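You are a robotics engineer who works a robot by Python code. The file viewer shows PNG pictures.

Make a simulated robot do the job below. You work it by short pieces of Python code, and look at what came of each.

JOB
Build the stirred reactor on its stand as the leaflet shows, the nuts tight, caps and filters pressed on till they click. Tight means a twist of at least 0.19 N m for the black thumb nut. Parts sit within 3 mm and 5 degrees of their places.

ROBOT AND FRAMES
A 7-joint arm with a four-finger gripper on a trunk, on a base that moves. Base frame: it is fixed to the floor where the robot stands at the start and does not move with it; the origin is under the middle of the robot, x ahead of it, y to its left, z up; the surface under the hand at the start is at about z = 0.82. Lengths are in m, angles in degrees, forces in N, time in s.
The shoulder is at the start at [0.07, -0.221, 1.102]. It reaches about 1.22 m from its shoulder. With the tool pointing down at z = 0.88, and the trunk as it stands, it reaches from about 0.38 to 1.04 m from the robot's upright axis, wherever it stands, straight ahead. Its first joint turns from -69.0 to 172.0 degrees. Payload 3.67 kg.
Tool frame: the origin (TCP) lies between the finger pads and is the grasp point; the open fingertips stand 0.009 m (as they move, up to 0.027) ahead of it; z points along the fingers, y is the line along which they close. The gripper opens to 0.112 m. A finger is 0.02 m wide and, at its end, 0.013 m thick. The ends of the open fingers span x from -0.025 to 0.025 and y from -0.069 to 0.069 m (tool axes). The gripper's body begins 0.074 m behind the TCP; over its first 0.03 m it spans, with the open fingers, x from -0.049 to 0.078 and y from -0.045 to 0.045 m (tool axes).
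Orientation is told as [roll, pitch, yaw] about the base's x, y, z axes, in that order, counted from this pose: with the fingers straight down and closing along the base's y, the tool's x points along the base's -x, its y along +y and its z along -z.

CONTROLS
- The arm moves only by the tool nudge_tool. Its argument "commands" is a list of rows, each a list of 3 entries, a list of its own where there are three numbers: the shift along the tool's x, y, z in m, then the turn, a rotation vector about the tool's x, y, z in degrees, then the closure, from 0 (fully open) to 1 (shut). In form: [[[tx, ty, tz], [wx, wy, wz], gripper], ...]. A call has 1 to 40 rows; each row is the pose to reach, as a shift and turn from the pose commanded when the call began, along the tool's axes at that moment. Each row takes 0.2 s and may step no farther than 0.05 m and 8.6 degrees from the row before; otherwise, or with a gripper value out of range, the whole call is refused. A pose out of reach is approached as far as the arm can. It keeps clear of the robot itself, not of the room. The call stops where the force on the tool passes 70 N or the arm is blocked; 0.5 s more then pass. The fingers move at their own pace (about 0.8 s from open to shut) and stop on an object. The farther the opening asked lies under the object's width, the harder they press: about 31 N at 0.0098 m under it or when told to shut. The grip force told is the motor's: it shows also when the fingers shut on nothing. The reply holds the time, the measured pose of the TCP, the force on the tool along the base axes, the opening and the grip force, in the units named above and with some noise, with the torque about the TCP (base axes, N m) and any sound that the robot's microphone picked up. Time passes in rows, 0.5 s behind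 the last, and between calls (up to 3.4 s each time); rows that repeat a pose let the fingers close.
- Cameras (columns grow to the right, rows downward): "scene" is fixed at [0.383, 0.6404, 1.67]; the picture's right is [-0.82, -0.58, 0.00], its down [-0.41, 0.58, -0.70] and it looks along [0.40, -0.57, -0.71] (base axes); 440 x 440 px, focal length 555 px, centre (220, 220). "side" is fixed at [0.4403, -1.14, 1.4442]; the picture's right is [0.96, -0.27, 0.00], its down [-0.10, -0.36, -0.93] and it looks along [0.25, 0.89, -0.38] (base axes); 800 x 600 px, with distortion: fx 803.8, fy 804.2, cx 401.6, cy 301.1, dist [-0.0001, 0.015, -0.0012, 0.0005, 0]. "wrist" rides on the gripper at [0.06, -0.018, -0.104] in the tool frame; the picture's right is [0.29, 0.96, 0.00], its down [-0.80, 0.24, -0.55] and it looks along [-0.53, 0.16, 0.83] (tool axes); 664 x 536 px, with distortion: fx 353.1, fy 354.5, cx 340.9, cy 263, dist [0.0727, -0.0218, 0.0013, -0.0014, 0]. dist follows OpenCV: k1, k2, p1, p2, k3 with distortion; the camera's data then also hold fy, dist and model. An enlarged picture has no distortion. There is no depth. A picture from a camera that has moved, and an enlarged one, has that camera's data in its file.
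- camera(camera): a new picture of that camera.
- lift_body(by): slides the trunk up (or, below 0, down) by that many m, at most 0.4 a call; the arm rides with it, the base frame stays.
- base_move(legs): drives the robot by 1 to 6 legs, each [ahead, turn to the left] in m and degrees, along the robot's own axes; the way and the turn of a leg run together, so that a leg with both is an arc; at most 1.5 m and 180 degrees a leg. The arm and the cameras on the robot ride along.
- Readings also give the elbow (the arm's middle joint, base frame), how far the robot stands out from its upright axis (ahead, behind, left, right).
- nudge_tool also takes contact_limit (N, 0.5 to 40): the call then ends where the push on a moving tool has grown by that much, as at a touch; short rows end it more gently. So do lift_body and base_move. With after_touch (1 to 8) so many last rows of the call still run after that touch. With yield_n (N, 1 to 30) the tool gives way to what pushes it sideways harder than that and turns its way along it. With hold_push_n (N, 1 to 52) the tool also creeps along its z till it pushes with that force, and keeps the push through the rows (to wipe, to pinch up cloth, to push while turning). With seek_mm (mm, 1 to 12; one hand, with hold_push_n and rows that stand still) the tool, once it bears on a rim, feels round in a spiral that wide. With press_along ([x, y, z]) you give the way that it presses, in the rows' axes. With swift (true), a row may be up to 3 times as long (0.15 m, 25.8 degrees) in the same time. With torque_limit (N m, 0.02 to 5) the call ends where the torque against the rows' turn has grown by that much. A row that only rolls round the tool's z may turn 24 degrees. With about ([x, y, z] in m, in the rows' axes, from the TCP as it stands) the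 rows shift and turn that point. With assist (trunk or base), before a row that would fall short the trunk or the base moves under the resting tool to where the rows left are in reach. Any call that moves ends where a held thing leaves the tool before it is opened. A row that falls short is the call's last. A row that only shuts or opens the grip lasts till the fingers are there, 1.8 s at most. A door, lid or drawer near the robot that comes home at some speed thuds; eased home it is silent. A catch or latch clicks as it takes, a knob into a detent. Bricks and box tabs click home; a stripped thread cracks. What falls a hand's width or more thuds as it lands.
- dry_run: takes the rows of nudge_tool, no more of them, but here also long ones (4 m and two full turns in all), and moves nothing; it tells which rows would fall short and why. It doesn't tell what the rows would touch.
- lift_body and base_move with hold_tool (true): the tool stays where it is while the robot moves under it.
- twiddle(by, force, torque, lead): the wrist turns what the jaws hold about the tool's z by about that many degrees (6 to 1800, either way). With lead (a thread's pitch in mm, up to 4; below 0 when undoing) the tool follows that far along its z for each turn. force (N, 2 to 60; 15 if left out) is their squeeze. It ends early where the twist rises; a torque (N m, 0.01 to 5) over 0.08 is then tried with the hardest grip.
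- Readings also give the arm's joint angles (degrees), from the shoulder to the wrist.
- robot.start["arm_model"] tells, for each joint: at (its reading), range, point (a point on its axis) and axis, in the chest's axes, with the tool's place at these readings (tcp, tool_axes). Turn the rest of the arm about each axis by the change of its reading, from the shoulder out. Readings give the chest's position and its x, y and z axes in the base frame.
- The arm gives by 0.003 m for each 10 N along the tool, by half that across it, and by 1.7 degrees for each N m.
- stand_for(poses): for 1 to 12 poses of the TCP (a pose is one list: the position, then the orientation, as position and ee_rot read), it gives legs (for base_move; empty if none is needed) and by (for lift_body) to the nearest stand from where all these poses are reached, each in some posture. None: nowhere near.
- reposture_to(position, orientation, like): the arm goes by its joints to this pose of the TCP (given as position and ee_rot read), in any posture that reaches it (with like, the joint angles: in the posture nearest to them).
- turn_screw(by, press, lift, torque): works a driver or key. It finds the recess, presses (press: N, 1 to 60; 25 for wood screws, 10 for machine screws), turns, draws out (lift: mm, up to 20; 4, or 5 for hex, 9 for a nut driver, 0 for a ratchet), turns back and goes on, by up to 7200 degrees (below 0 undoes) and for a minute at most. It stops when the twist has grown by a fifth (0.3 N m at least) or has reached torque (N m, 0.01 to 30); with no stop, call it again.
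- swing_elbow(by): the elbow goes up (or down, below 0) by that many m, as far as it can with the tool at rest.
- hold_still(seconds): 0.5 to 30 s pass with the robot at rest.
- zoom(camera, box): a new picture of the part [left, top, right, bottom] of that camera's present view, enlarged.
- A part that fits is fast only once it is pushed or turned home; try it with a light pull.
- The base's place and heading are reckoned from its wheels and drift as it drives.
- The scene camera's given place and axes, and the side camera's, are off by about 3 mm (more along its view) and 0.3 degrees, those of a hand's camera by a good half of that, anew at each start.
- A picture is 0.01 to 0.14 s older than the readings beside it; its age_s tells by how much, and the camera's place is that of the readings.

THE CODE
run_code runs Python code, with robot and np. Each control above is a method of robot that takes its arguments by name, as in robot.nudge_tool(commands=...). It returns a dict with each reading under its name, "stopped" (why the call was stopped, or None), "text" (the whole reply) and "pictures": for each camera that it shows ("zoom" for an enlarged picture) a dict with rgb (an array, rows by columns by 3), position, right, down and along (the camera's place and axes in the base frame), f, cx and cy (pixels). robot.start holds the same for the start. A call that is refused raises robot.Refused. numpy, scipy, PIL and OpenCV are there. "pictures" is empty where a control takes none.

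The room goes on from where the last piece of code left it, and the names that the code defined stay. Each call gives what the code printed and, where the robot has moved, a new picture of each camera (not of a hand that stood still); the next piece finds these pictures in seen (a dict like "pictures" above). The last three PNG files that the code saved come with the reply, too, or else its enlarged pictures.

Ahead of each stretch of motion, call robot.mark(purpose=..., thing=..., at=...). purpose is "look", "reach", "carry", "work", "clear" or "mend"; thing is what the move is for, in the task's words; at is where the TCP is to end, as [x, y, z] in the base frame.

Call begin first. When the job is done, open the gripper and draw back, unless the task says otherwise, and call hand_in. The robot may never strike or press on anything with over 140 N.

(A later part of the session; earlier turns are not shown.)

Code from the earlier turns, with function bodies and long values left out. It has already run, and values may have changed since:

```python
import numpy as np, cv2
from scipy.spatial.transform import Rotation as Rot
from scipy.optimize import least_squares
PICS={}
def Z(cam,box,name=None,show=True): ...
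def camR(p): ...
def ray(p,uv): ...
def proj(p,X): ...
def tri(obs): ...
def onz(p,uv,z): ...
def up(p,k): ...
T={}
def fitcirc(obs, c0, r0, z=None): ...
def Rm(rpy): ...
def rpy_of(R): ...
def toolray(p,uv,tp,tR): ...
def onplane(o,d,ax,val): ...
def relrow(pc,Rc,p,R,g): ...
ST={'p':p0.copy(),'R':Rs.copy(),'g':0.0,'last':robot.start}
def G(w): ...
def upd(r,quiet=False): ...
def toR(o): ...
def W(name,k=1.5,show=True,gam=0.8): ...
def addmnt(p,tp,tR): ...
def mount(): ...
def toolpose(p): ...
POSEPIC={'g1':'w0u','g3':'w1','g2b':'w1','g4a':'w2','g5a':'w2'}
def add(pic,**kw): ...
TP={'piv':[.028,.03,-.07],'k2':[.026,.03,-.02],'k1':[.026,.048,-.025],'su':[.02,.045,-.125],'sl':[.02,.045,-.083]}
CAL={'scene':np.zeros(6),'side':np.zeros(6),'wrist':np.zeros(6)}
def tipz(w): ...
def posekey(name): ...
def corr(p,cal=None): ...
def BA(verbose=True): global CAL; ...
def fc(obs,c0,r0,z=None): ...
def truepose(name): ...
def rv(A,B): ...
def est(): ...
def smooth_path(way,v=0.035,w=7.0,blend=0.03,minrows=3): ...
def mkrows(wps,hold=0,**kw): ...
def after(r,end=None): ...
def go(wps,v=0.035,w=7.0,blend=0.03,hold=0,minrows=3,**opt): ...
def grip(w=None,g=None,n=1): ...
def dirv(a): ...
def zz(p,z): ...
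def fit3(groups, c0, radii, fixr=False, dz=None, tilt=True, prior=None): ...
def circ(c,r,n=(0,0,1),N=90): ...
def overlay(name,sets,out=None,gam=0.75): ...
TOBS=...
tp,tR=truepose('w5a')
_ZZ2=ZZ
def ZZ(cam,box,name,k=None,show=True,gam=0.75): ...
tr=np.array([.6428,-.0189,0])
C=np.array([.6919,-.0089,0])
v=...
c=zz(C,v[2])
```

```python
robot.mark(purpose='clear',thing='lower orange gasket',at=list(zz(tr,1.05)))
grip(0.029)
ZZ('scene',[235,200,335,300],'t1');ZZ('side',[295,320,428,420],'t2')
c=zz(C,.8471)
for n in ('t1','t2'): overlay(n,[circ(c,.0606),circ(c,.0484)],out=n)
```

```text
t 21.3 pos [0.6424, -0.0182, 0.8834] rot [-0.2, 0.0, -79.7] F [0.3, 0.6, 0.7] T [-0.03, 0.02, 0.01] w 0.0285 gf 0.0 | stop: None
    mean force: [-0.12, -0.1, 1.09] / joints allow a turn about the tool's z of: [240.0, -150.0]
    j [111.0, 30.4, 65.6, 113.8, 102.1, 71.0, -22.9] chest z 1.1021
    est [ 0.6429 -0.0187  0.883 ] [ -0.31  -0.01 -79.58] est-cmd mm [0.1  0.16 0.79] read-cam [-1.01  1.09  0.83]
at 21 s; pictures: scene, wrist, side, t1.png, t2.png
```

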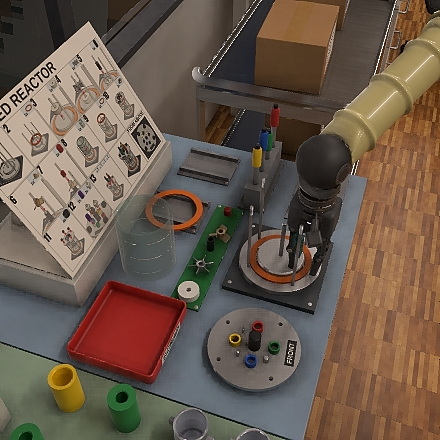

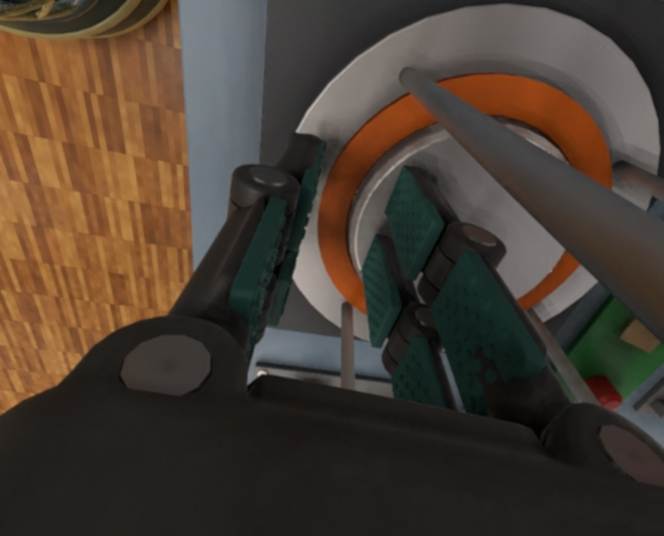

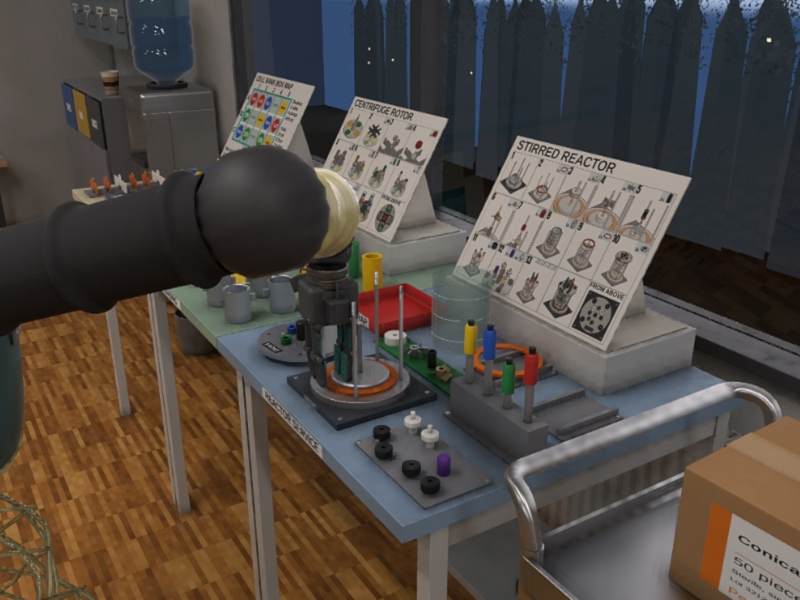

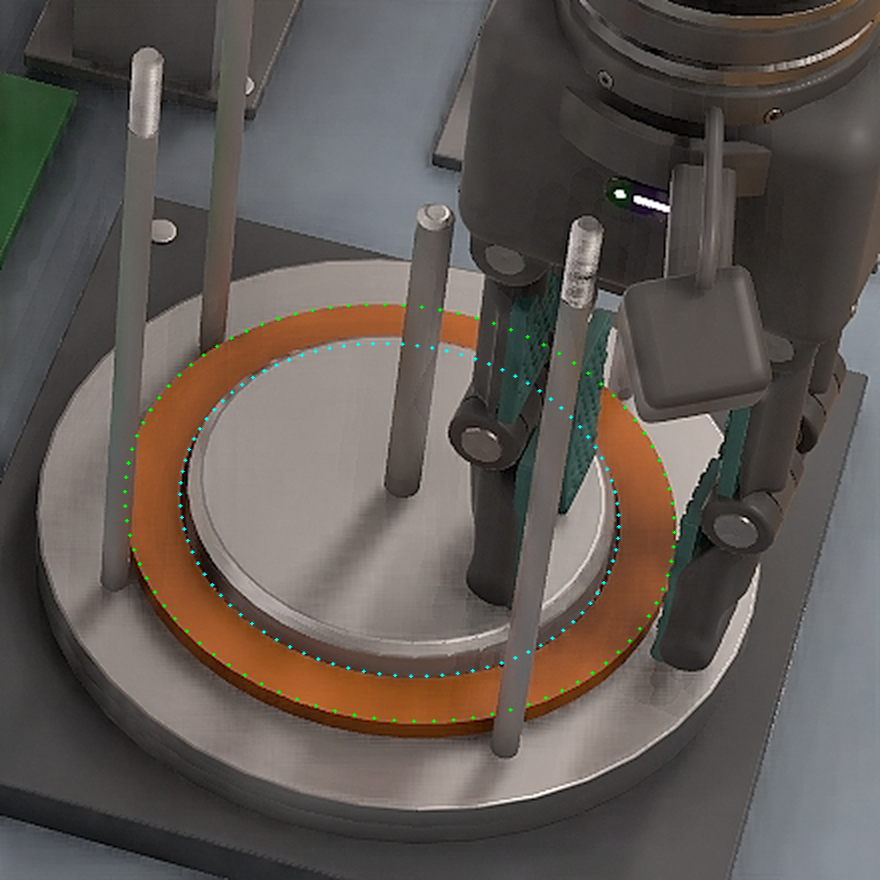

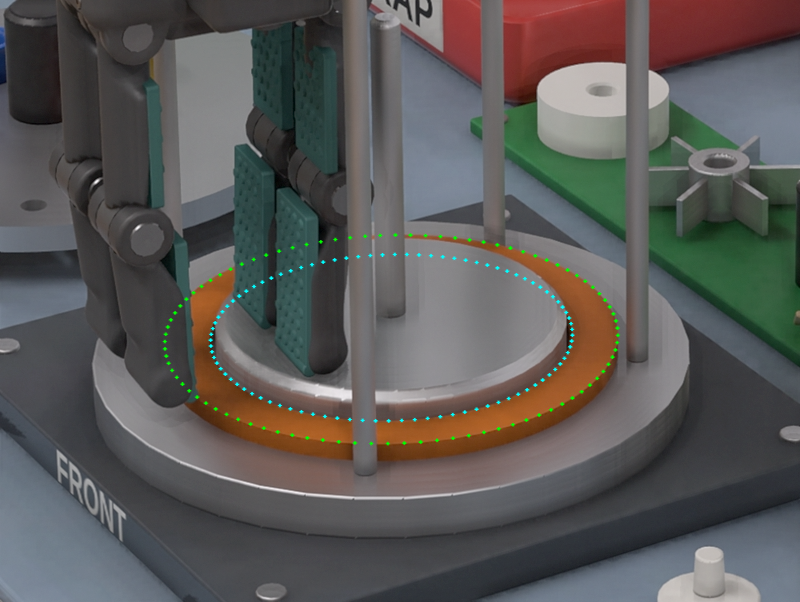

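```python
for k in ('white_top','rush_top','sleeve_top','prop_top','redcap_top','strip1','strip2'): print(k,T[k])
v=fit3([[('c6',[(201,742),(390,745),(297,668),(297,821)]),('s7',[(86,180),(218,180),(150,152),(150,208)]),('w1b',[(719,222),(863,225),(790,289)])],
[('c6',[(274,742),(321,742),(297,722),(297,762)]),('s7',[(135,179),(169,179)]),('w1b',[(773,224),(806,224),(790,240)])]],T['white_top'],[.02,.005],tilt=False)
def zof(pic,uv,xy):
    o,d=ray(corr(pic),uv); t=((np.array(xy[:2])-o[:2])@d[:2])/(d[:2]@d[:2]); return (o+t*d)[2]
def zrim(pic,uv,xy,r):
    # height at which the ray meets the near side of an upright cylinder
    o,d=ray(corr(pic),uv); e=o[:2]-np.array(xy[:2]); a=d[:2]@d[:2]; b=e@d[:2]; t=(-b-np.sqrt(max(0,b*b-a*(e@e-r*r))))/a; return (o+t*d)[2]
def wid(pic,uv1,uv2,X):
    o,d1=ray(corr(pic),uv1);_,d2=ray(corr(pic),uv2); return np.linalg.norm(d1-d2)*np.linalg.norm(X-o)
print('white bottom',zrim('s7',(152,248),v,v[5]),zrim('c6',(297,857),v,v[5]))
print('shaft d',wid('s1',(383,380),(409,380),T['shaft_top']),'stud',wid('s1',(596,380),(614,380),T['BR_top']))
print('rush hub',wid('s7',(238,252),(299,252),T['rush_top']),wid('c6',(362,515),(443,515),T['rush_top']),'hole',wid('c6',(379,515),(426,515),T['rush_top']),'bottom',zrim('s7',(268,311),T['rush_top'],.009))
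for uv in [(443,441),(513,505),(477,586),(361,603),(292,538),(332,456)]:
    X=onz(corr('c6'),uv,T['rush_top'][2]-.001)-T['rush_top']; print(np.hypot(*X[:2]).round(4),np.degrees(np.arctan2(X[1],X[0])).round(1))
print('sleeve',wid('s7',(346,320),(401,320),T['sleeve_top']),zrim('s7',(372,382),T['sleeve_top'],.008))
print('prop hub',wid('s7',(397,385),(461,385),T['prop_top']),zrim('s7',(420,445),T['prop_top'],.009))
print('redcap',wid('c6',(605,60),(671,60),T['redcap_top']),zrim('c6',(638,101),T['redcap_top'],.007))
v=fit3([[('c7',[(155,255),(650,235),(420,76),(390,423)]),('s8',[(212,110),(541,125),(370,59),(380,172)])]],[.914,.127,.95],[.054],tilt=False)
v=fit3([[('c7',[(450,807),(680,630),(240,715)]),('s8',[(207,478),(370,543),(260,525)])]],[.914,.127,.82],[.054],tilt=False)
for uv in [(215,852),(262,862),(0,775)]: print('tray',onz(corr('c6'),uv,0.848))
```

```text
white_top [0.7944 0.1506 0.8372]
rush_top [0.8128 0.0884 0.8391]
sleeve_top [0.8279 0.0354 0.8533]
prop_top [ 0.8311 -0.0049  0.839 ]
redcap_top [ 0.8574 -0.0672  0.8389]
strip1 [0.764 0.167 0.826]
strip2 [ 0.8857 -0.0774  0.8237]
centre [0.7945 0.1507 0.837 ] axis lean deg (x,y) [ 0. -0.] r [0.0203 0.005 ] rms 0.27
white bottom 0.8235709522316509 0.8239971142690866
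shaft d 0.008138461442319864 stud 0.005523860160628711
rush hub 0.01785513168994622 0.017884004368075173 hole 0.010377372570638343 bottom 0.8238662434600383
0.0238 -75.7
0.0247 -136.3
0.0257 165.9
0.0258 106.2
0.0249 49.5
0.024 -12.2
sleeve 0.01552631731607936 0.8238604488239293
prop hub 0.017673631115293888 0.8239282341765731
redcap 0.01603476228254786 0.8225241250735588
centre [0.9126 0.1277 0.9483] axis lean deg (x,y) [0. 0.] r [0.0538] rms 0.22
centre [0.9131 0.1278 0.8186] axis lean deg (x,y) [0. 0.] r [0.0544] rms 0.22
tray [0.7855 0.1892 0.848 ]
tray [0.7761 0.1856 0.848 ]
tray [0.834  0.1998 0.848 ]
at 21 s; pictures: none, as the robot has not moved
```

```python
go([(zz(tr,1.04),)],v=0.03)
pw=np.array([.7945,.1507,.8530])
robot.mark(purpose='reach',thing='white spacer',at=list(pw))
go([(zz(pw,1.05),-76,G(.055)),(zz(pw,.92),-76),(pw,-76)],blend=0.06,v=0.033)
ZZ('wrist',[200,80,560,360],'w7a');ZZ('scene',[150,235,235,320],'t1')
```

```text
rows 9 t 23.4 pos [0.6419, -0.018, 1.0385] rot [-0.3, 0.0, -79.6] F [0.6, -0.1, -0.2] T [0.02, 0.0, 0.0] w 0.0285 gf 0.1 | stop: None
    joints allow a turn about the tool's z of: [230.0, -150.0]
    j [120.3, 31.7, 72.5, 110.8, 114.1, 80.8, -27.2] chest z 1.101
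    est [ 0.6414 -0.0181  1.0394] [ -0.25   0.07 -79.7 ] est-cmd mm [-1.38  0.82 -0.55] read-cam [ 0.95  0.16 -1.89]
rows 16 t 26.9 pos [0.7947, 0.1515, 0.8536] rot [-0.3, 0.3, -76.0] F [0.3, -0.3, -0.6] T [0.0, -0.05, 0.0] w 0.0547 gf 0.0 | stop: None
    joints allow a turn about the tool's z of: [230.0, -130.0]
    j [103.2, 7.8, 67.8, 79.5, 107.5, 73.0, -37.6] chest z 1.101
    est [0.7941 0.1521 0.8537] [ -0.29   0.07 -75.94] est-cmd mm [-0.41  1.36  0.75] read-cam [ 1.22 -1.12 -0.29]
at 27 s; pictures: scene, wrist, side, w7a.png, t1.png
```

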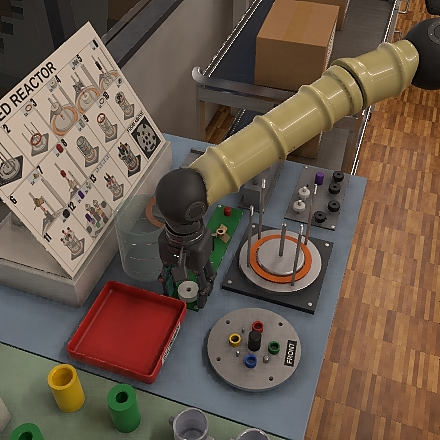

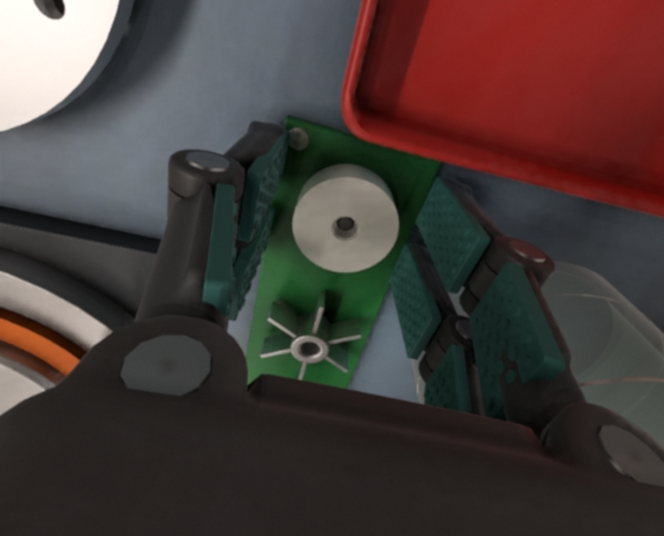

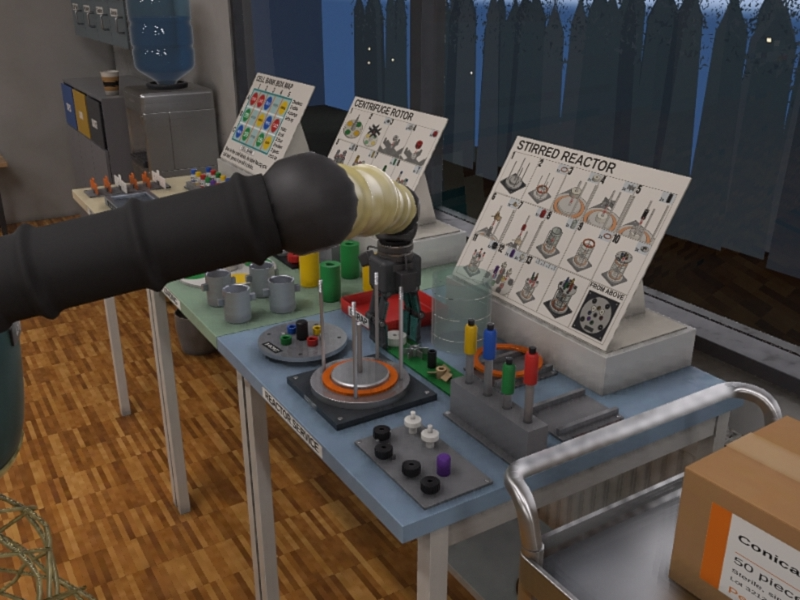

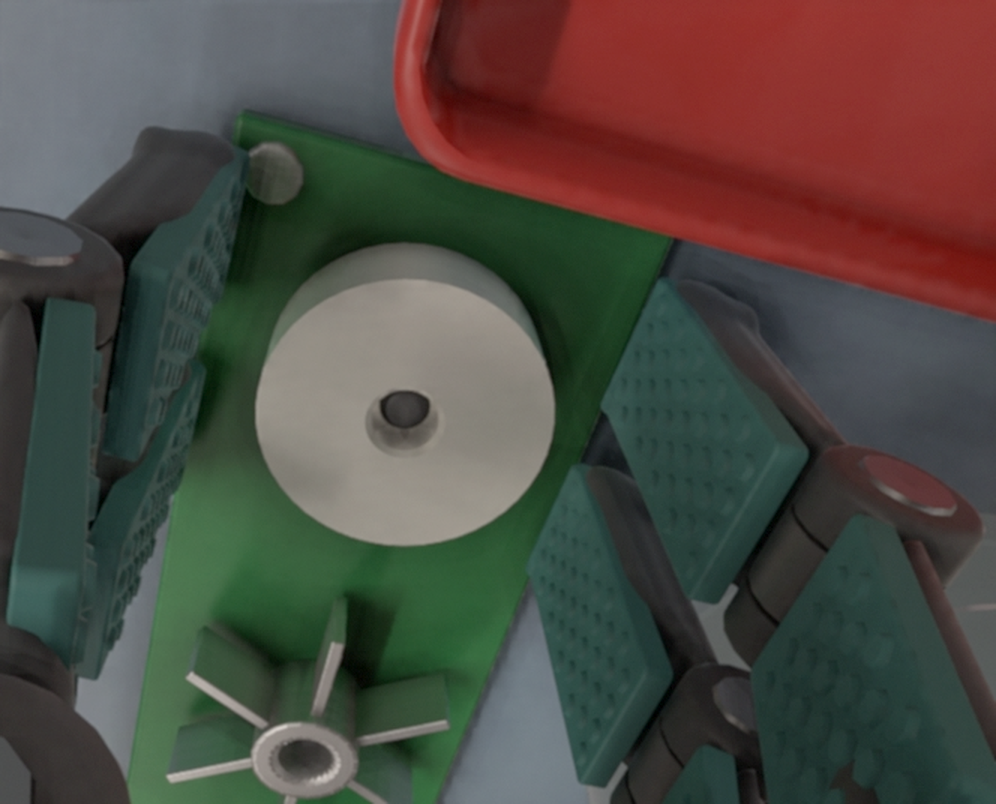

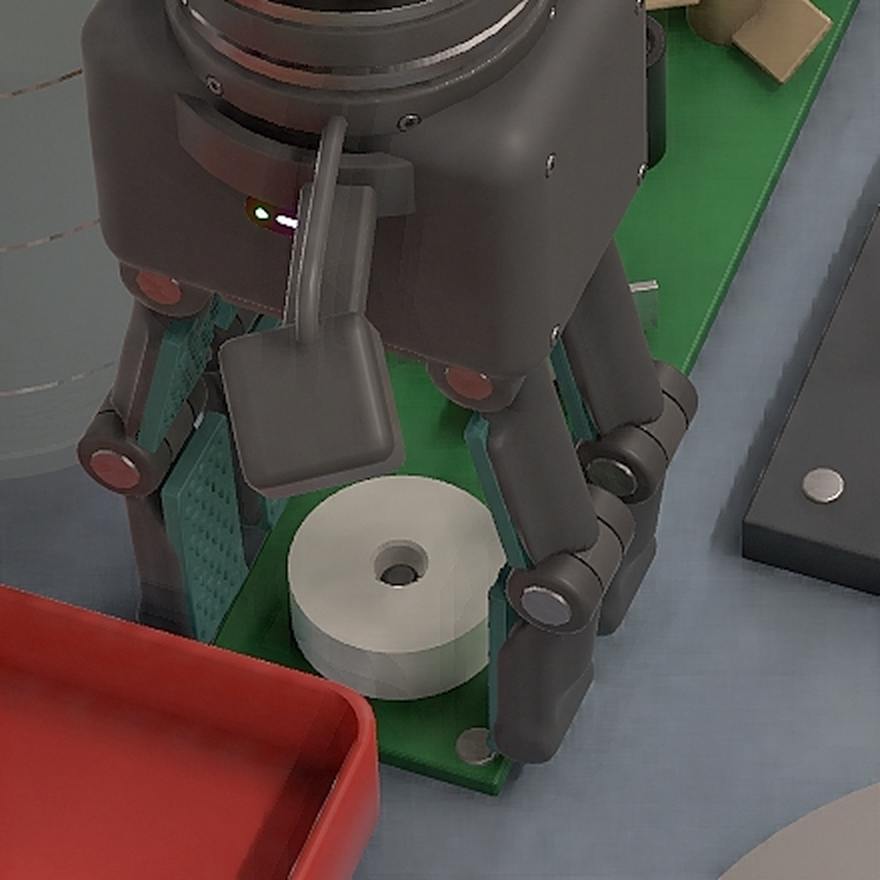

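```python
def intool(name):
    # the picture's camera, expressed in the tool frame
    p=PICS[name]; mp,mR=mount(); c=CAL['wrist']; q=dict(p)
    q['position']=mp+mR.T@c[:3]; q['right'],q['down'],q['along']=Rot.from_rotvec(c[3:]).as_matrix()@mR; return q
def toolcirc(name,pts,r=None,z=None):
    q=intool(name)
    def res(v):
        return [1000*(np.hypot(*(onz(q,uv,v[2] if z is None else z)-v[:3])[:2])-(r or v[3])) for uv in pts]+[1e-3*v[3],1e-3*v[2]]
    s=least_squares(res,[0,0,.015,.01],x_scale=.001); o=s.x.copy()
    if z is not None:o[2]=z
    if r is not None:o[3]=r
    print('in tool mm',np.round(o*1000,2),'rms',np.round(np.sqrt(np.mean(s.fun**2)),2)); return o
add('w7a',white_top=(402,423),rush_top=(304,759),strip1=(274,173))
BA(['white_top','rush_top','shaft_top'])
toolcirc('w7a',[(256,412),(555,412),(410,279),(405,546),(300,318),(510,505)],r=0.020)
tp,tR=truepose('w7a');print(tp,tR.T@(T['white_top']-tp))
```

```text
rms 0.5695446749354919
scene [1.24 0.22 3.32] [-0.087 -0.162  0.291] sd [1.   1.06 1.73]
side [0.6  0.32 1.49] [-0.065 -0.039  0.02 ] sd [1.54 1.87 2.13]
wrist [-1.57 -0.59  2.63] [-0.002  0.159 -0.038] sd [0.17 0.23 0.51]
 pose [0.6127 0.0378 1.1441] [-0.54  0.44 -0.48] [ 0.03 -0.03 -0.05] sd [0.5  0.48 0.67]
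 pose [0.6148 0.0372 1.0299] [ 0.47  0.49 -0.01] [-0.03 -0.06 -0.01] sd [0.47 0.45 0.51]
 pose [0.5827 0.1363 1.2212] [-0.88 -0.18  1.39] [-0.04 -0.1   0.04] sd [0.51 0.51 0.6 ]
 pose [0.3718 0.3021 1.2574] [0.37 0.08 0.35] [-0.02 -0.05  0.07] sd [0.68 0.69 0.83]
 pose [0.7617 0.2066 0.9586] [ 0.59 -0.34  0.26] [-0.01  0.    0.03] sd [0.53 0.57 0.69]
 pose [ 0.9029 -0.133   1.0046] [-0.7  -0.57 -1.47] [ 0.03 -0.   -0.05] sd [0.59 0.58 0.59]
 pose [ 0.901  -0.1354  0.9642] [0.59 0.18 0.06] [ 0.    0.01 -0.01] sd [0.6  0.6  0.61]
  outlier knob_top w1a [0.5 2.7]
  outlier to2 g4a [-3.6 -0.4]
shaft_top [ 0.6917 -0.0087  0.9401] [0.49 0.52 0.69]
white_top [0.7942 0.1508 0.8372] [0.54 0.54 0.76]
rush_top [0.8126 0.0886 0.839 ] [0.54 0.52 0.7 ]
in tool mm [-1.03  0.12 16.3  20.  ] rms 0.08
[0.7942 0.1522 0.8541] [-0.0013 -0.0002  0.017 ]
at 27 s; pictures: none, as the robot has not moved
```

```python
grip(0.031)
C=zz(T['shaft_top'],0)
robot.mark(purpose='carry',thing='white spacer',at=list(zz(C,.884)))
go([(zz(pw,1.06),-76),(zz(C,1.06),-85),(zz(C,.977),-85)],blend=0.045,v=0.033)
ZZ('wrist',[240,110,450,290],'w8a');ZZ('scene',[255,185,325,255],'a1');ZZ('side',[310,260,410,335],'a2')
```

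```text
t 27.7 pos [0.7949, 0.1514, 0.8534] rot [-0.3, 0.3, -76.0] F [0.0, 0.0, -0.4] T [-0.03, 0.06, 0.04] w 0.0378 gf 17.9 | stop: None
    mean force: [-0.05, 0.09, 0.38] / joints allow a turn about the tool's z of: [230.0, -130.0]
    j [103.2, 7.8, 67.8, 79.5, 107.6, 73.0, -37.6] chest z 1.101
    est [0.7943 0.152  0.8536] [ -0.3    0.1  -75.94] est-cmd mm [-0.16  1.27  0.57] read-cam [ 1.13 -1.14 -0.35]
rows 18 t 31.7 pos [0.6923, -0.0076, 0.9775] rot [-0.1, -0.3, -85.2] F [0.3, 0.3, -0.9] T [-0.02, 0.03, -0.06] w 0.0378 gf 17.9 | stop: None
    joints allow a turn about the tool's z of: [230.0, -150.0]
    j [115.3, 28.5, 69.4, 105.3, 109.7, 77.5, -24.2] chest z 1.1029
    est [ 0.692  -0.0078  0.9778] [ -0.1   -0.3  -85.18] est-cmd mm [0.36 0.91 0.76] read-cam [ 0.51  0.31 -0.52]
at 32 s; pictures: scene, wrist, side, w8a.png, a1.png, a2.png
```

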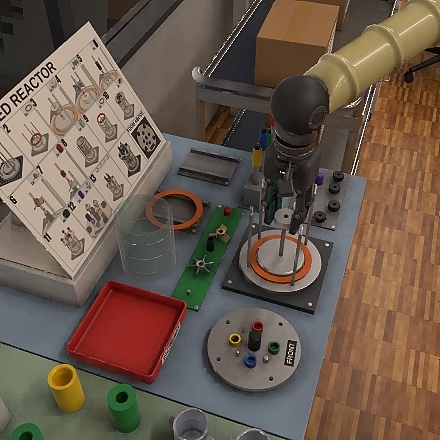

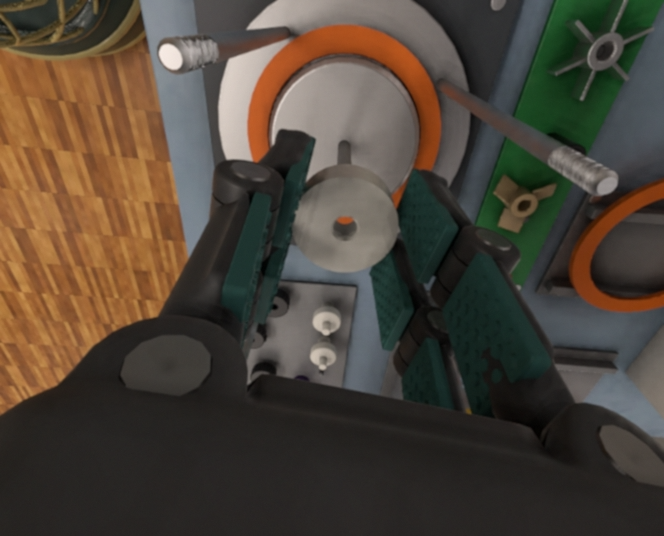

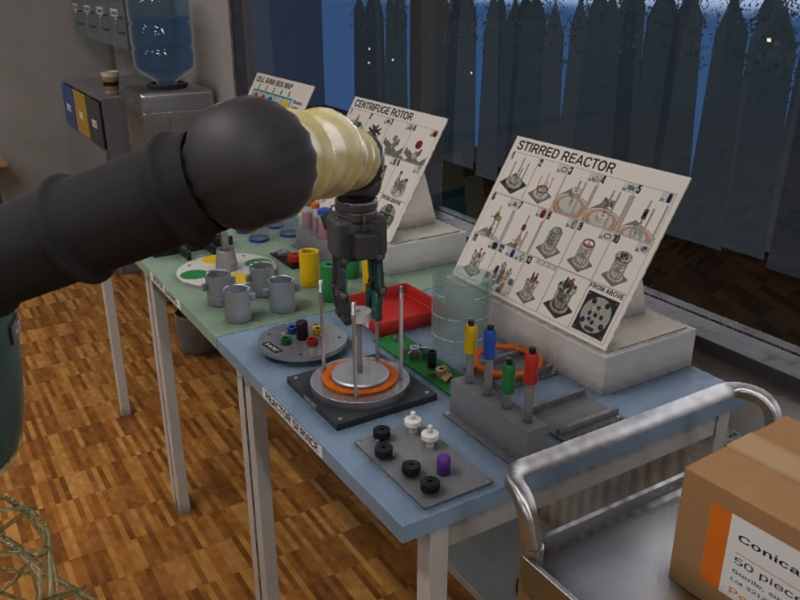

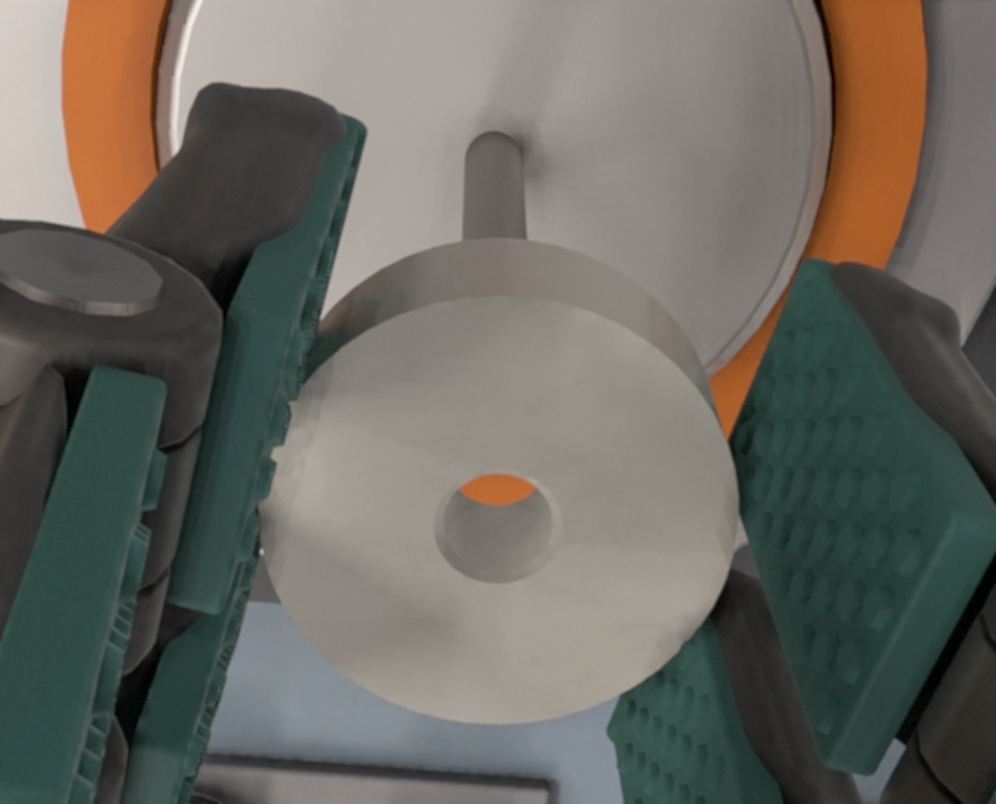

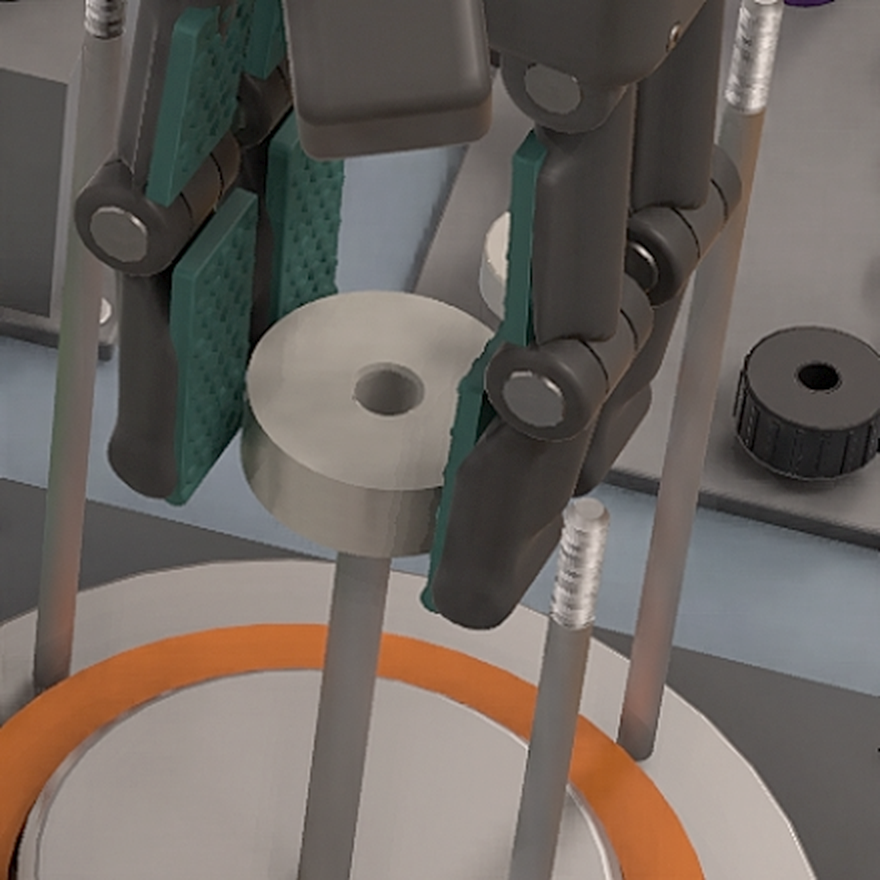

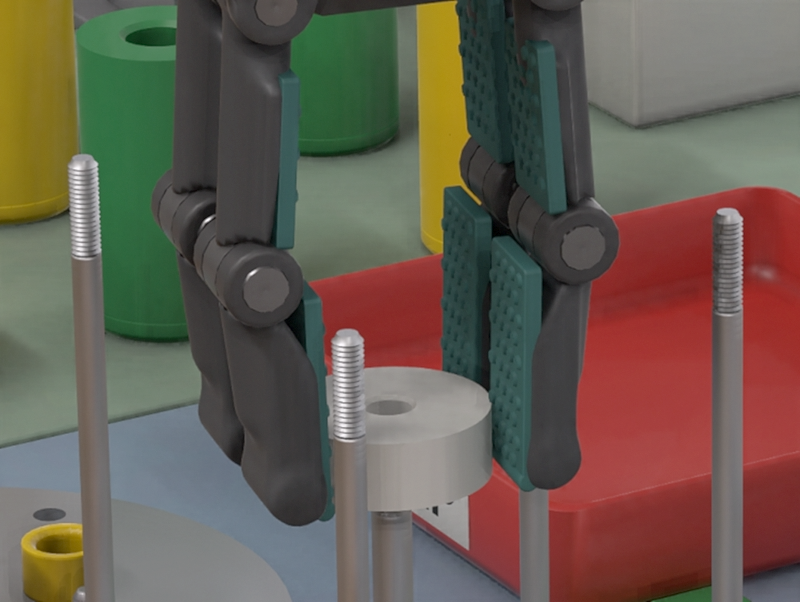

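```python
ZZ('wrist',[140,0,640,260],'w8b',k=2)
print(tri([(corr('w8a'),(498,526)),(corr('a1'),(388,389)),(corr('a2'),(390,407))]))
print(tri([(corr('a1'),(388,389)),(corr('a2'),(390,407))]))
hp=toolcirc('w8a',[(262,510),(738,500),(500,296),(500,724),(340,345),(340,667),(690,642),(660,345)],r=0.020)
```

```text
(array([ 0.6917, -0.0094,  0.9606]), [np.float64(0.23), np.float64(0.12), np.float64(0.12)])
(array([ 0.6915, -0.0094,  0.9606]), [np.float64(0.0), np.float64(0.0)])
in tool mm [-0.75 -0.02 16.12 20.  ] rms 0.17
at 32 s; pictures: w8b.png
```

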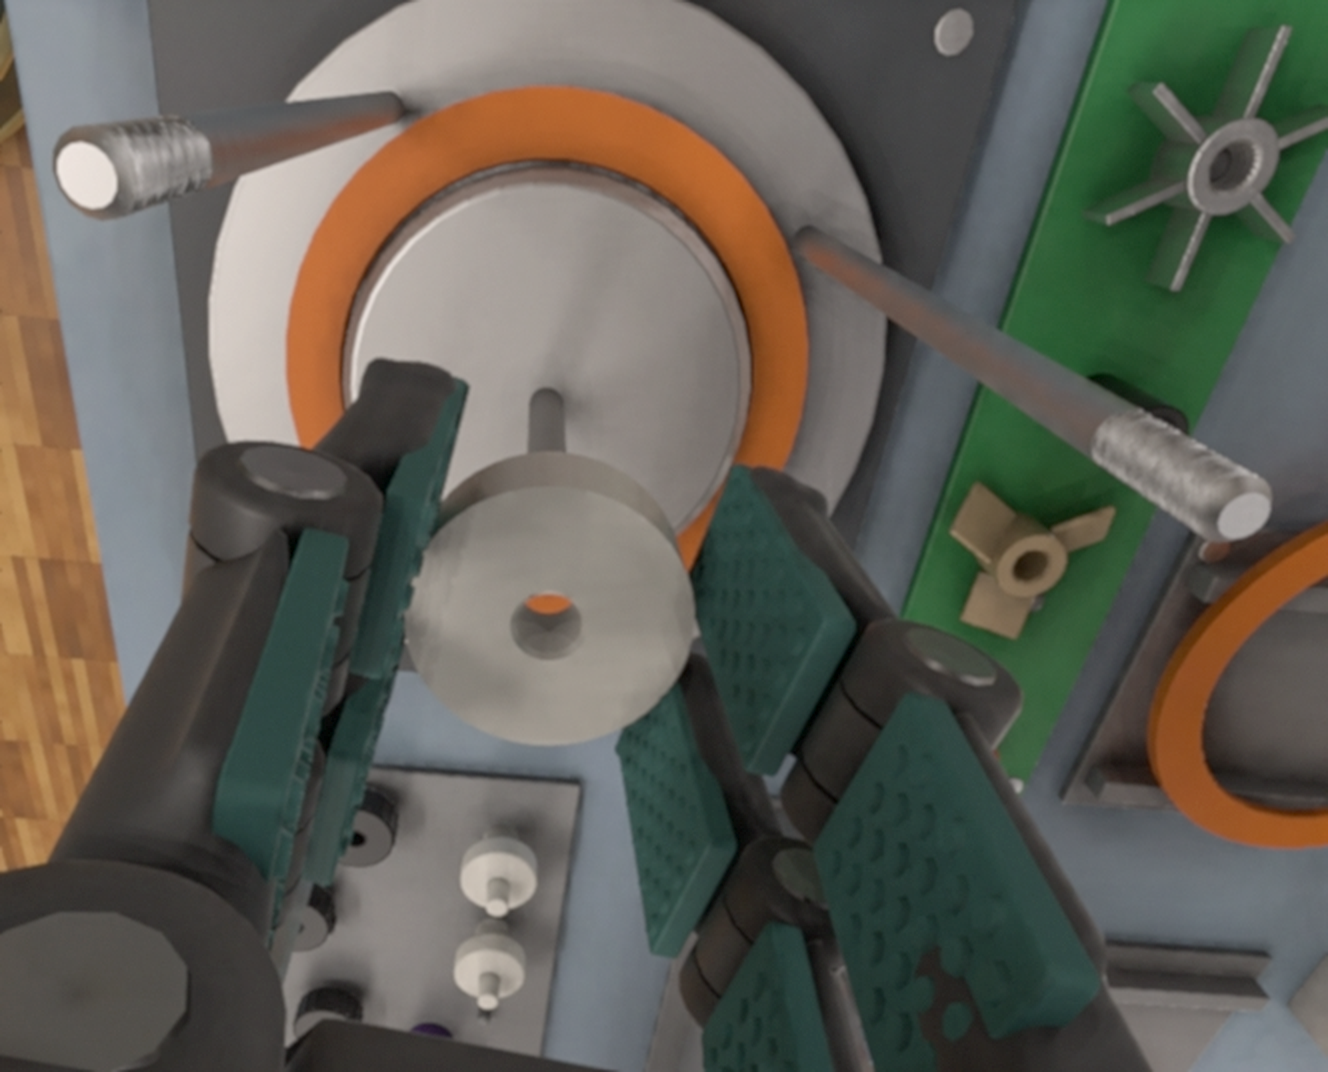

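```python
add('w8b',FL_top=(86,175),BL_top=(1242,516),scr_BL=(953,32),rush_top=(1232,167),prop_top=(1032,564),filt1=(497,908),filt2=(486,1002))
add('w8a',h8=(498,526));add('a1',h8=(388,389),FL_top=(588,509));add('a2',h8=(390,407),FL_top=(82,158),FR_top=(347,333),BR_top=(727,212))
TP['k4']=[.026,.0315,-.022]
TOBS+=[('a1','k4',1,1,(118,235)),('a1','k4',1,-1,(534,398)),('a1','piv',1,-1,(552,87)),('a2','k4',-1,-1,(266,289)),('a2','k4',-1,1,(583,247)),('w8b','k4',1,-1,(292,472)),('w8b','k4',1,1,(951,657))]
BA(['h8','shaft_top','shaft_bot','FL_top','BL_top','FR_top','BR_top'])
tp,tR=truepose('w8a');print(tp,rpy_of(tR),ST['cp'],tp+tR@hp[:3])
```

```text
rms 0.5684568049683469
scene [1.05 0.05 3.26] [-0.082 -0.167  0.29 ] sd [0.95 1.01 1.7 ]
side [ 0.69 -0.25  1.26] [-0.041 -0.043 -0.008] sd [1.44 1.78 2.1 ]
wrist [-1.52 -0.57  2.88] [ 0.007  0.146 -0.062] sd [0.15 0.22 0.45]
 pose [0.6127 0.0378 1.1441] [-0.63  0.56 -0.41] [ 0.02 -0.03 -0.04] sd [0.47 0.45 0.64]
 pose [0.6148 0.0372 1.0299] [0.46 0.6  0.12] [-0.03 -0.04  0.  ] sd [0.44 0.42 0.47]
 pose [0.6685 0.0514 1.0823] [-0.02  0.06 -0.48] [ 0.04 -0.03 -0.02] sd [0.4  0.4  0.47]
 pose [0.5827 0.1363 1.2212] [-0.95 -0.23  1.57] [-0.06 -0.09  0.04] sd [0.48 0.49 0.56]
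 pose [0.3718 0.3021 1.2574] [ 0.41 -0.09  0.44] [-0.03 -0.06  0.07] sd [0.65 0.67 0.83]
 pose [0.7617 0.2066 0.9586] [ 0.59 -0.32  0.31] [-0.01  0.    0.03] sd [0.5  0.55 0.68]
 pose [ 0.9029 -0.133   1.0046] [-0.66 -0.6  -1.45] [ 0.02  0.   -0.05] sd [0.56 0.55 0.55]
 pose [ 0.901  -0.1354  0.9642] [0.64 0.14 0.04] [-0.    0.01 -0.01] sd [0.58 0.58 0.58]
  outlier knob_top w1a [0.6 2.7]
  outlier to2 g4a [-3.6 -0.5]
shaft_top [ 0.6918 -0.0087  0.9401] [0.46 0.49 0.66]
shaft_bot [ 0.6917 -0.0086  0.854 ] [0.47 0.51 0.69]
FL_top [0.6403 0.0328 1.0025] [0.42 0.43 0.6 ]
BL_top [0.7334 0.0427 1.0022] [0.45 0.44 0.63]
FR_top [ 0.6703 -0.071   1.0024] [0.44 0.49 0.6 ]
BR_top [ 0.7544 -0.0296  1.0022] [0.44 0.47 0.59]
h8 [ 0.6918 -0.0092  0.9606] [0.43 0.45 0.6 ]
[ 0.6918 -0.0078  0.9775] [ -0.0659  -0.2587 -85.2033] [ 0.6917 -0.0087  0.977 ] [ 0.6918 -0.0086  0.9614]
at 32 s; pictures: none, as the robot has not moved
```

```python
cs=np.array([.6917,-.0083,0])
go([(zz(cs,.968),),(zz(cs,.8820),)],v=0.008,blend=0.003,contact_limit=5)
ZZ('scene',[240,205,330,295],'t1');ZZ('side',[295,320,428,420],'t2')
```

```text
rows 15 t 36.4 pos [0.6915, -0.0067, 0.8847] rot [0.0, -0.1, -85.2] F [1.2, -1.8, 0.6] T [0.01, 0.01, 0.0] w 0.0378 gf 18.5 | stop: stopped in row 15: the force on the tool changed by as much as was asked; the commanded pose now lies on the row's line, as far along as the tool got
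    joints allow a turn about the tool's z of: [230.0, -150.0] / stopped in row 15: the force on the tool changed by as much as was asked; the commanded pose now lies on the row's line, as far along as the tool got
    j [110.3, 27.5, 65.3, 106.5, 103.7, 71.3, -21.9] chest z 1.1029
    est [ 0.6913 -0.007   0.8844] [ -0.    -0.25 -85.27] est-cmd mm [0. 0. 0.] read-cam [0.39 0.52 0.53]
at 36 s; pictures: scene, wrist, side, t1.png, t2.png
```

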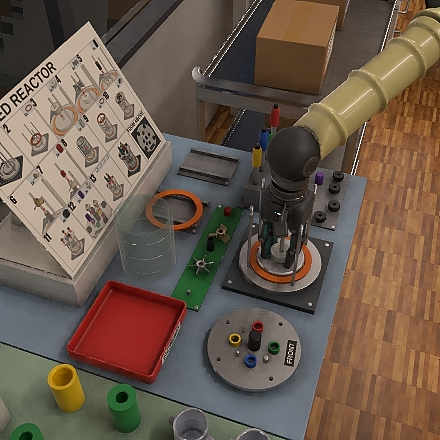

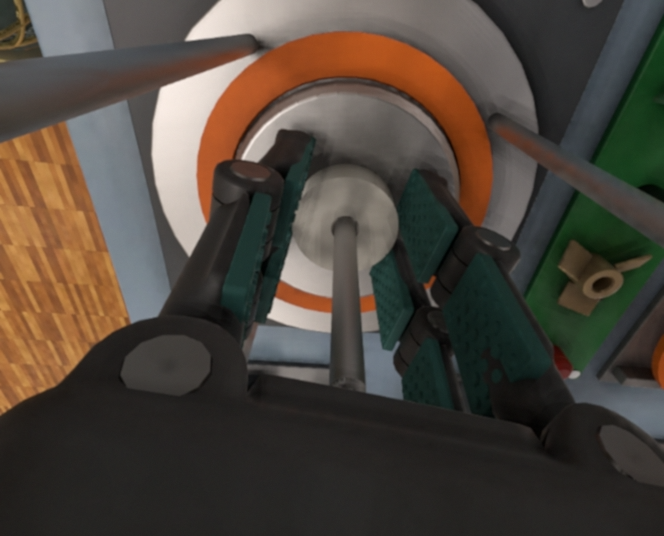

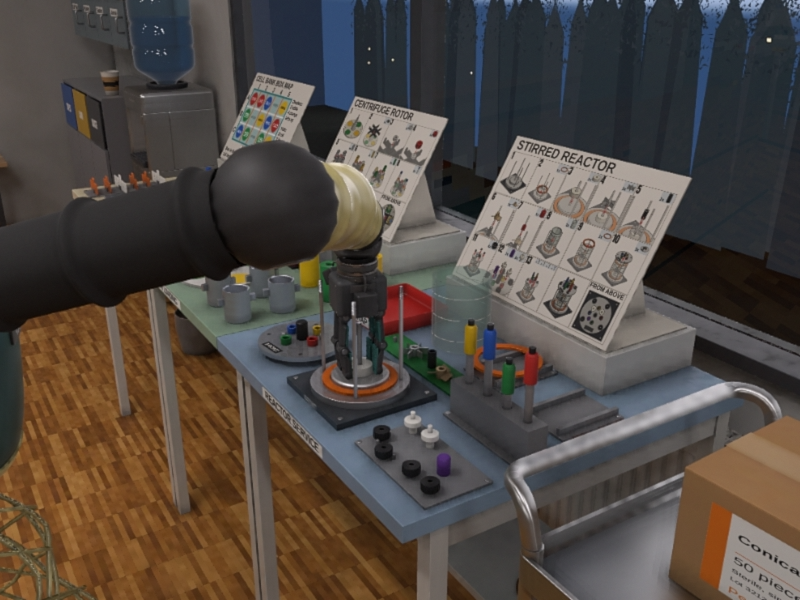

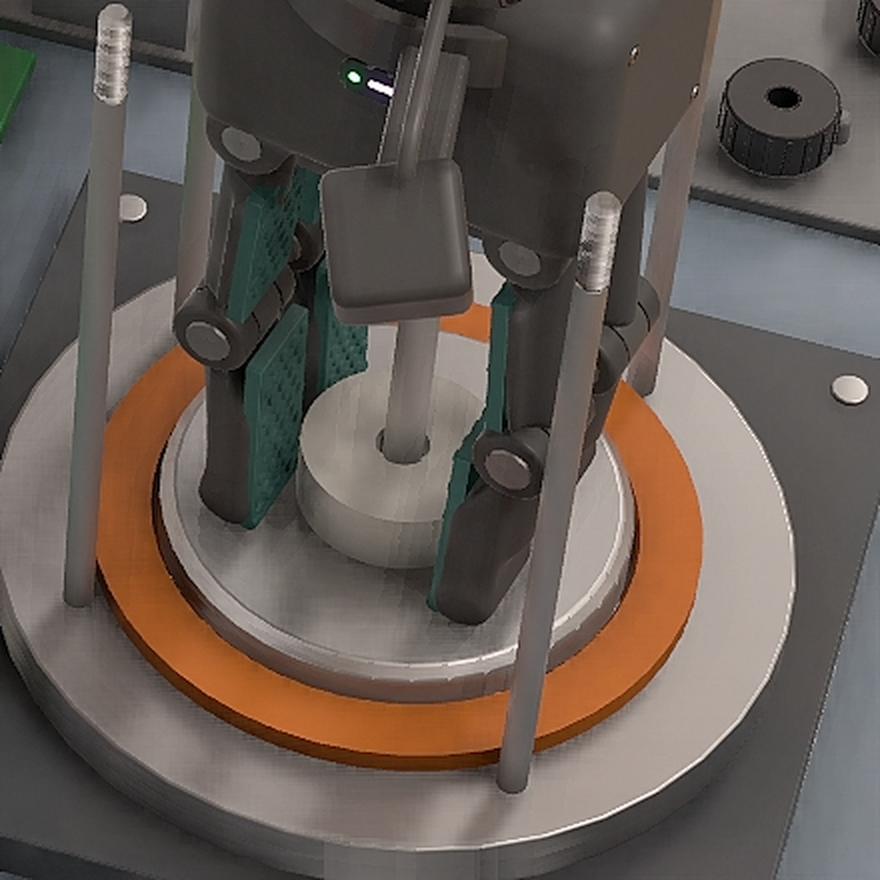

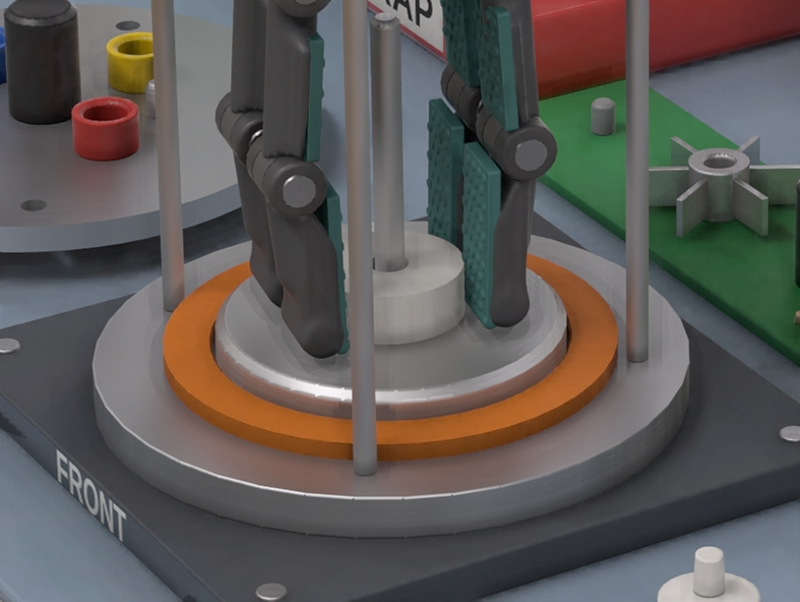

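```python
def after(r,end=None,line=None):
    upd(r); ep,eR=est(); ST['ep'],ST['eR']=ep,eR
    if end is not None and not r['stopped']: ST['cp'],ST['cR']=np.array(end[0],float),end[1]
    elif line is not None:
        L=np.array([l[0] for l in line]); best=None
        for i in range(len(L)-1):
            d=L[i+1]-L[i]; u=np.clip((ep-L[i])@d/max(d@d,1e-12),0,1); q=L[i]+u*d
            if best is None or np.linalg.norm(q-ep)<best[0]: best=(np.linalg.norm(q-ep),q,line[i+1][1])
        ST['cp'],ST['cR']=best[1],best[2]
    else: ST['cp'],ST['cR']=ep.copy(),eR.copy()
    print('    est',ep,np.round(rpy_of(eR),2),'est-cmd mm',np.round((ep-ST['cp'])*1000,2),'read-cam',np.round((ST['p']-ep)*2000,2))
    return r
def run(rows,**opt):
    line=[(ST['cp'],ST['cR'])]+[(ST['cp']+ST['cR']@np.array(x[0]),ST['cR']@Rot.from_rotvec(x[1],degrees=True).as_matrix()) for x in rows]
    r=robot.nudge_tool(commands=rows,**opt); ST['g']=rows[-1][2]; print('rows',len(rows),end=' ')
    return after(r,line[-1],line)
def go(wps,v=0.035,w=7.0,blend=0.03,hold=0,minrows=3,pre=None,**opt):
    # pre: opening to take first, standing
    first=[]
    if pre is not None: ST['g']=G(pre); first=[[[0,0,0],[0,0,0],ST['g']]]
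    rows,end=mkrows(wps,hold=hold,v=v,w=w,blend=blend,minrows=minrows)
    return run(first+rows,**opt)
ST['cp']=np.array([.6917,-.0083,.8844]);ST['cR']=Rm([0,0,-85])
for uv in [(1286,28),(1155,87),(1108,220),(1176,290),(1290,241)]:
    X=onz(corr('w8b'),uv,T['rush_top'][2]-.001)-T['rush_top']; print(np.hypot(*X[:2]).round(4),np.degrees(np.arctan2(X[1],X[0])).round(1))
robot.mark(purpose='clear',thing='white spacer',at=list(zz(cs,1.04)))
go([(zz(cs,1.04),)],v=0.03,pre=0.052)
pr=zz(T['rush_top'],.8525)+[0,-.0005,0]
robot.mark(purpose='reach',thing='six-blade impeller',at=list(pr))
go([(zz(pr,1.05),-73.5),(zz(pr,.92),),(pr,)],blend=0.04,v=0.03)
ZZ('wrist',[200,80,560,360],'w9a');ZZ('scene',[160,205,245,290],'t1')
```

```text
0.0245 107.7
0.0258 167.3
0.0252 -134.4
0.0249 -74.4
0.0242 -15.5
rows 10 t 39.1 pos [0.6916, -0.0073, 1.0406] rot [0.0, -0.1, -85.2] F [-0.5, 0.4, 0.0] T [-0.01, 0.02, -0.01] w 0.0517 gf 0.0 | stop: None
    joints allow a turn about the tool's z of: [230.0, -150.0]
    j [119.4, 28.4, 71.0, 103.6, 114.1, 80.8, -25.9] chest z 1.1029
    est [ 0.6919 -0.0072  1.0398] [ -0.1   -0.17 -85.29] est-cmd mm [ 0.16  1.06 -0.2 ] read-cam [-0.52 -0.13  1.61]
rows 15 t 42.4 pos [0.8121, 0.0894, 0.854] rot [0.0, 0.0, -73.7] F [-0.3, 0.4, -0.3] T [0.01, -0.02, -0.02] w 0.0517 gf 0.0 | stop: None
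    joints allow a turn about the tool's z of: [240.0, -130.0]
    j [103.2, 13.3, 67.1, 81.7, 106.3, 72.8, -42.9] chest z 1.1029
    est [0.8122 0.0892 0.8531] [ -0.07  -0.02 -73.85] est-cmd mm [-0.56  1.24  0.58] read-cam [-0.11  0.35  1.85]
at 42 s; pictures: scene, wrist, side, w9a.png, t1.png
```

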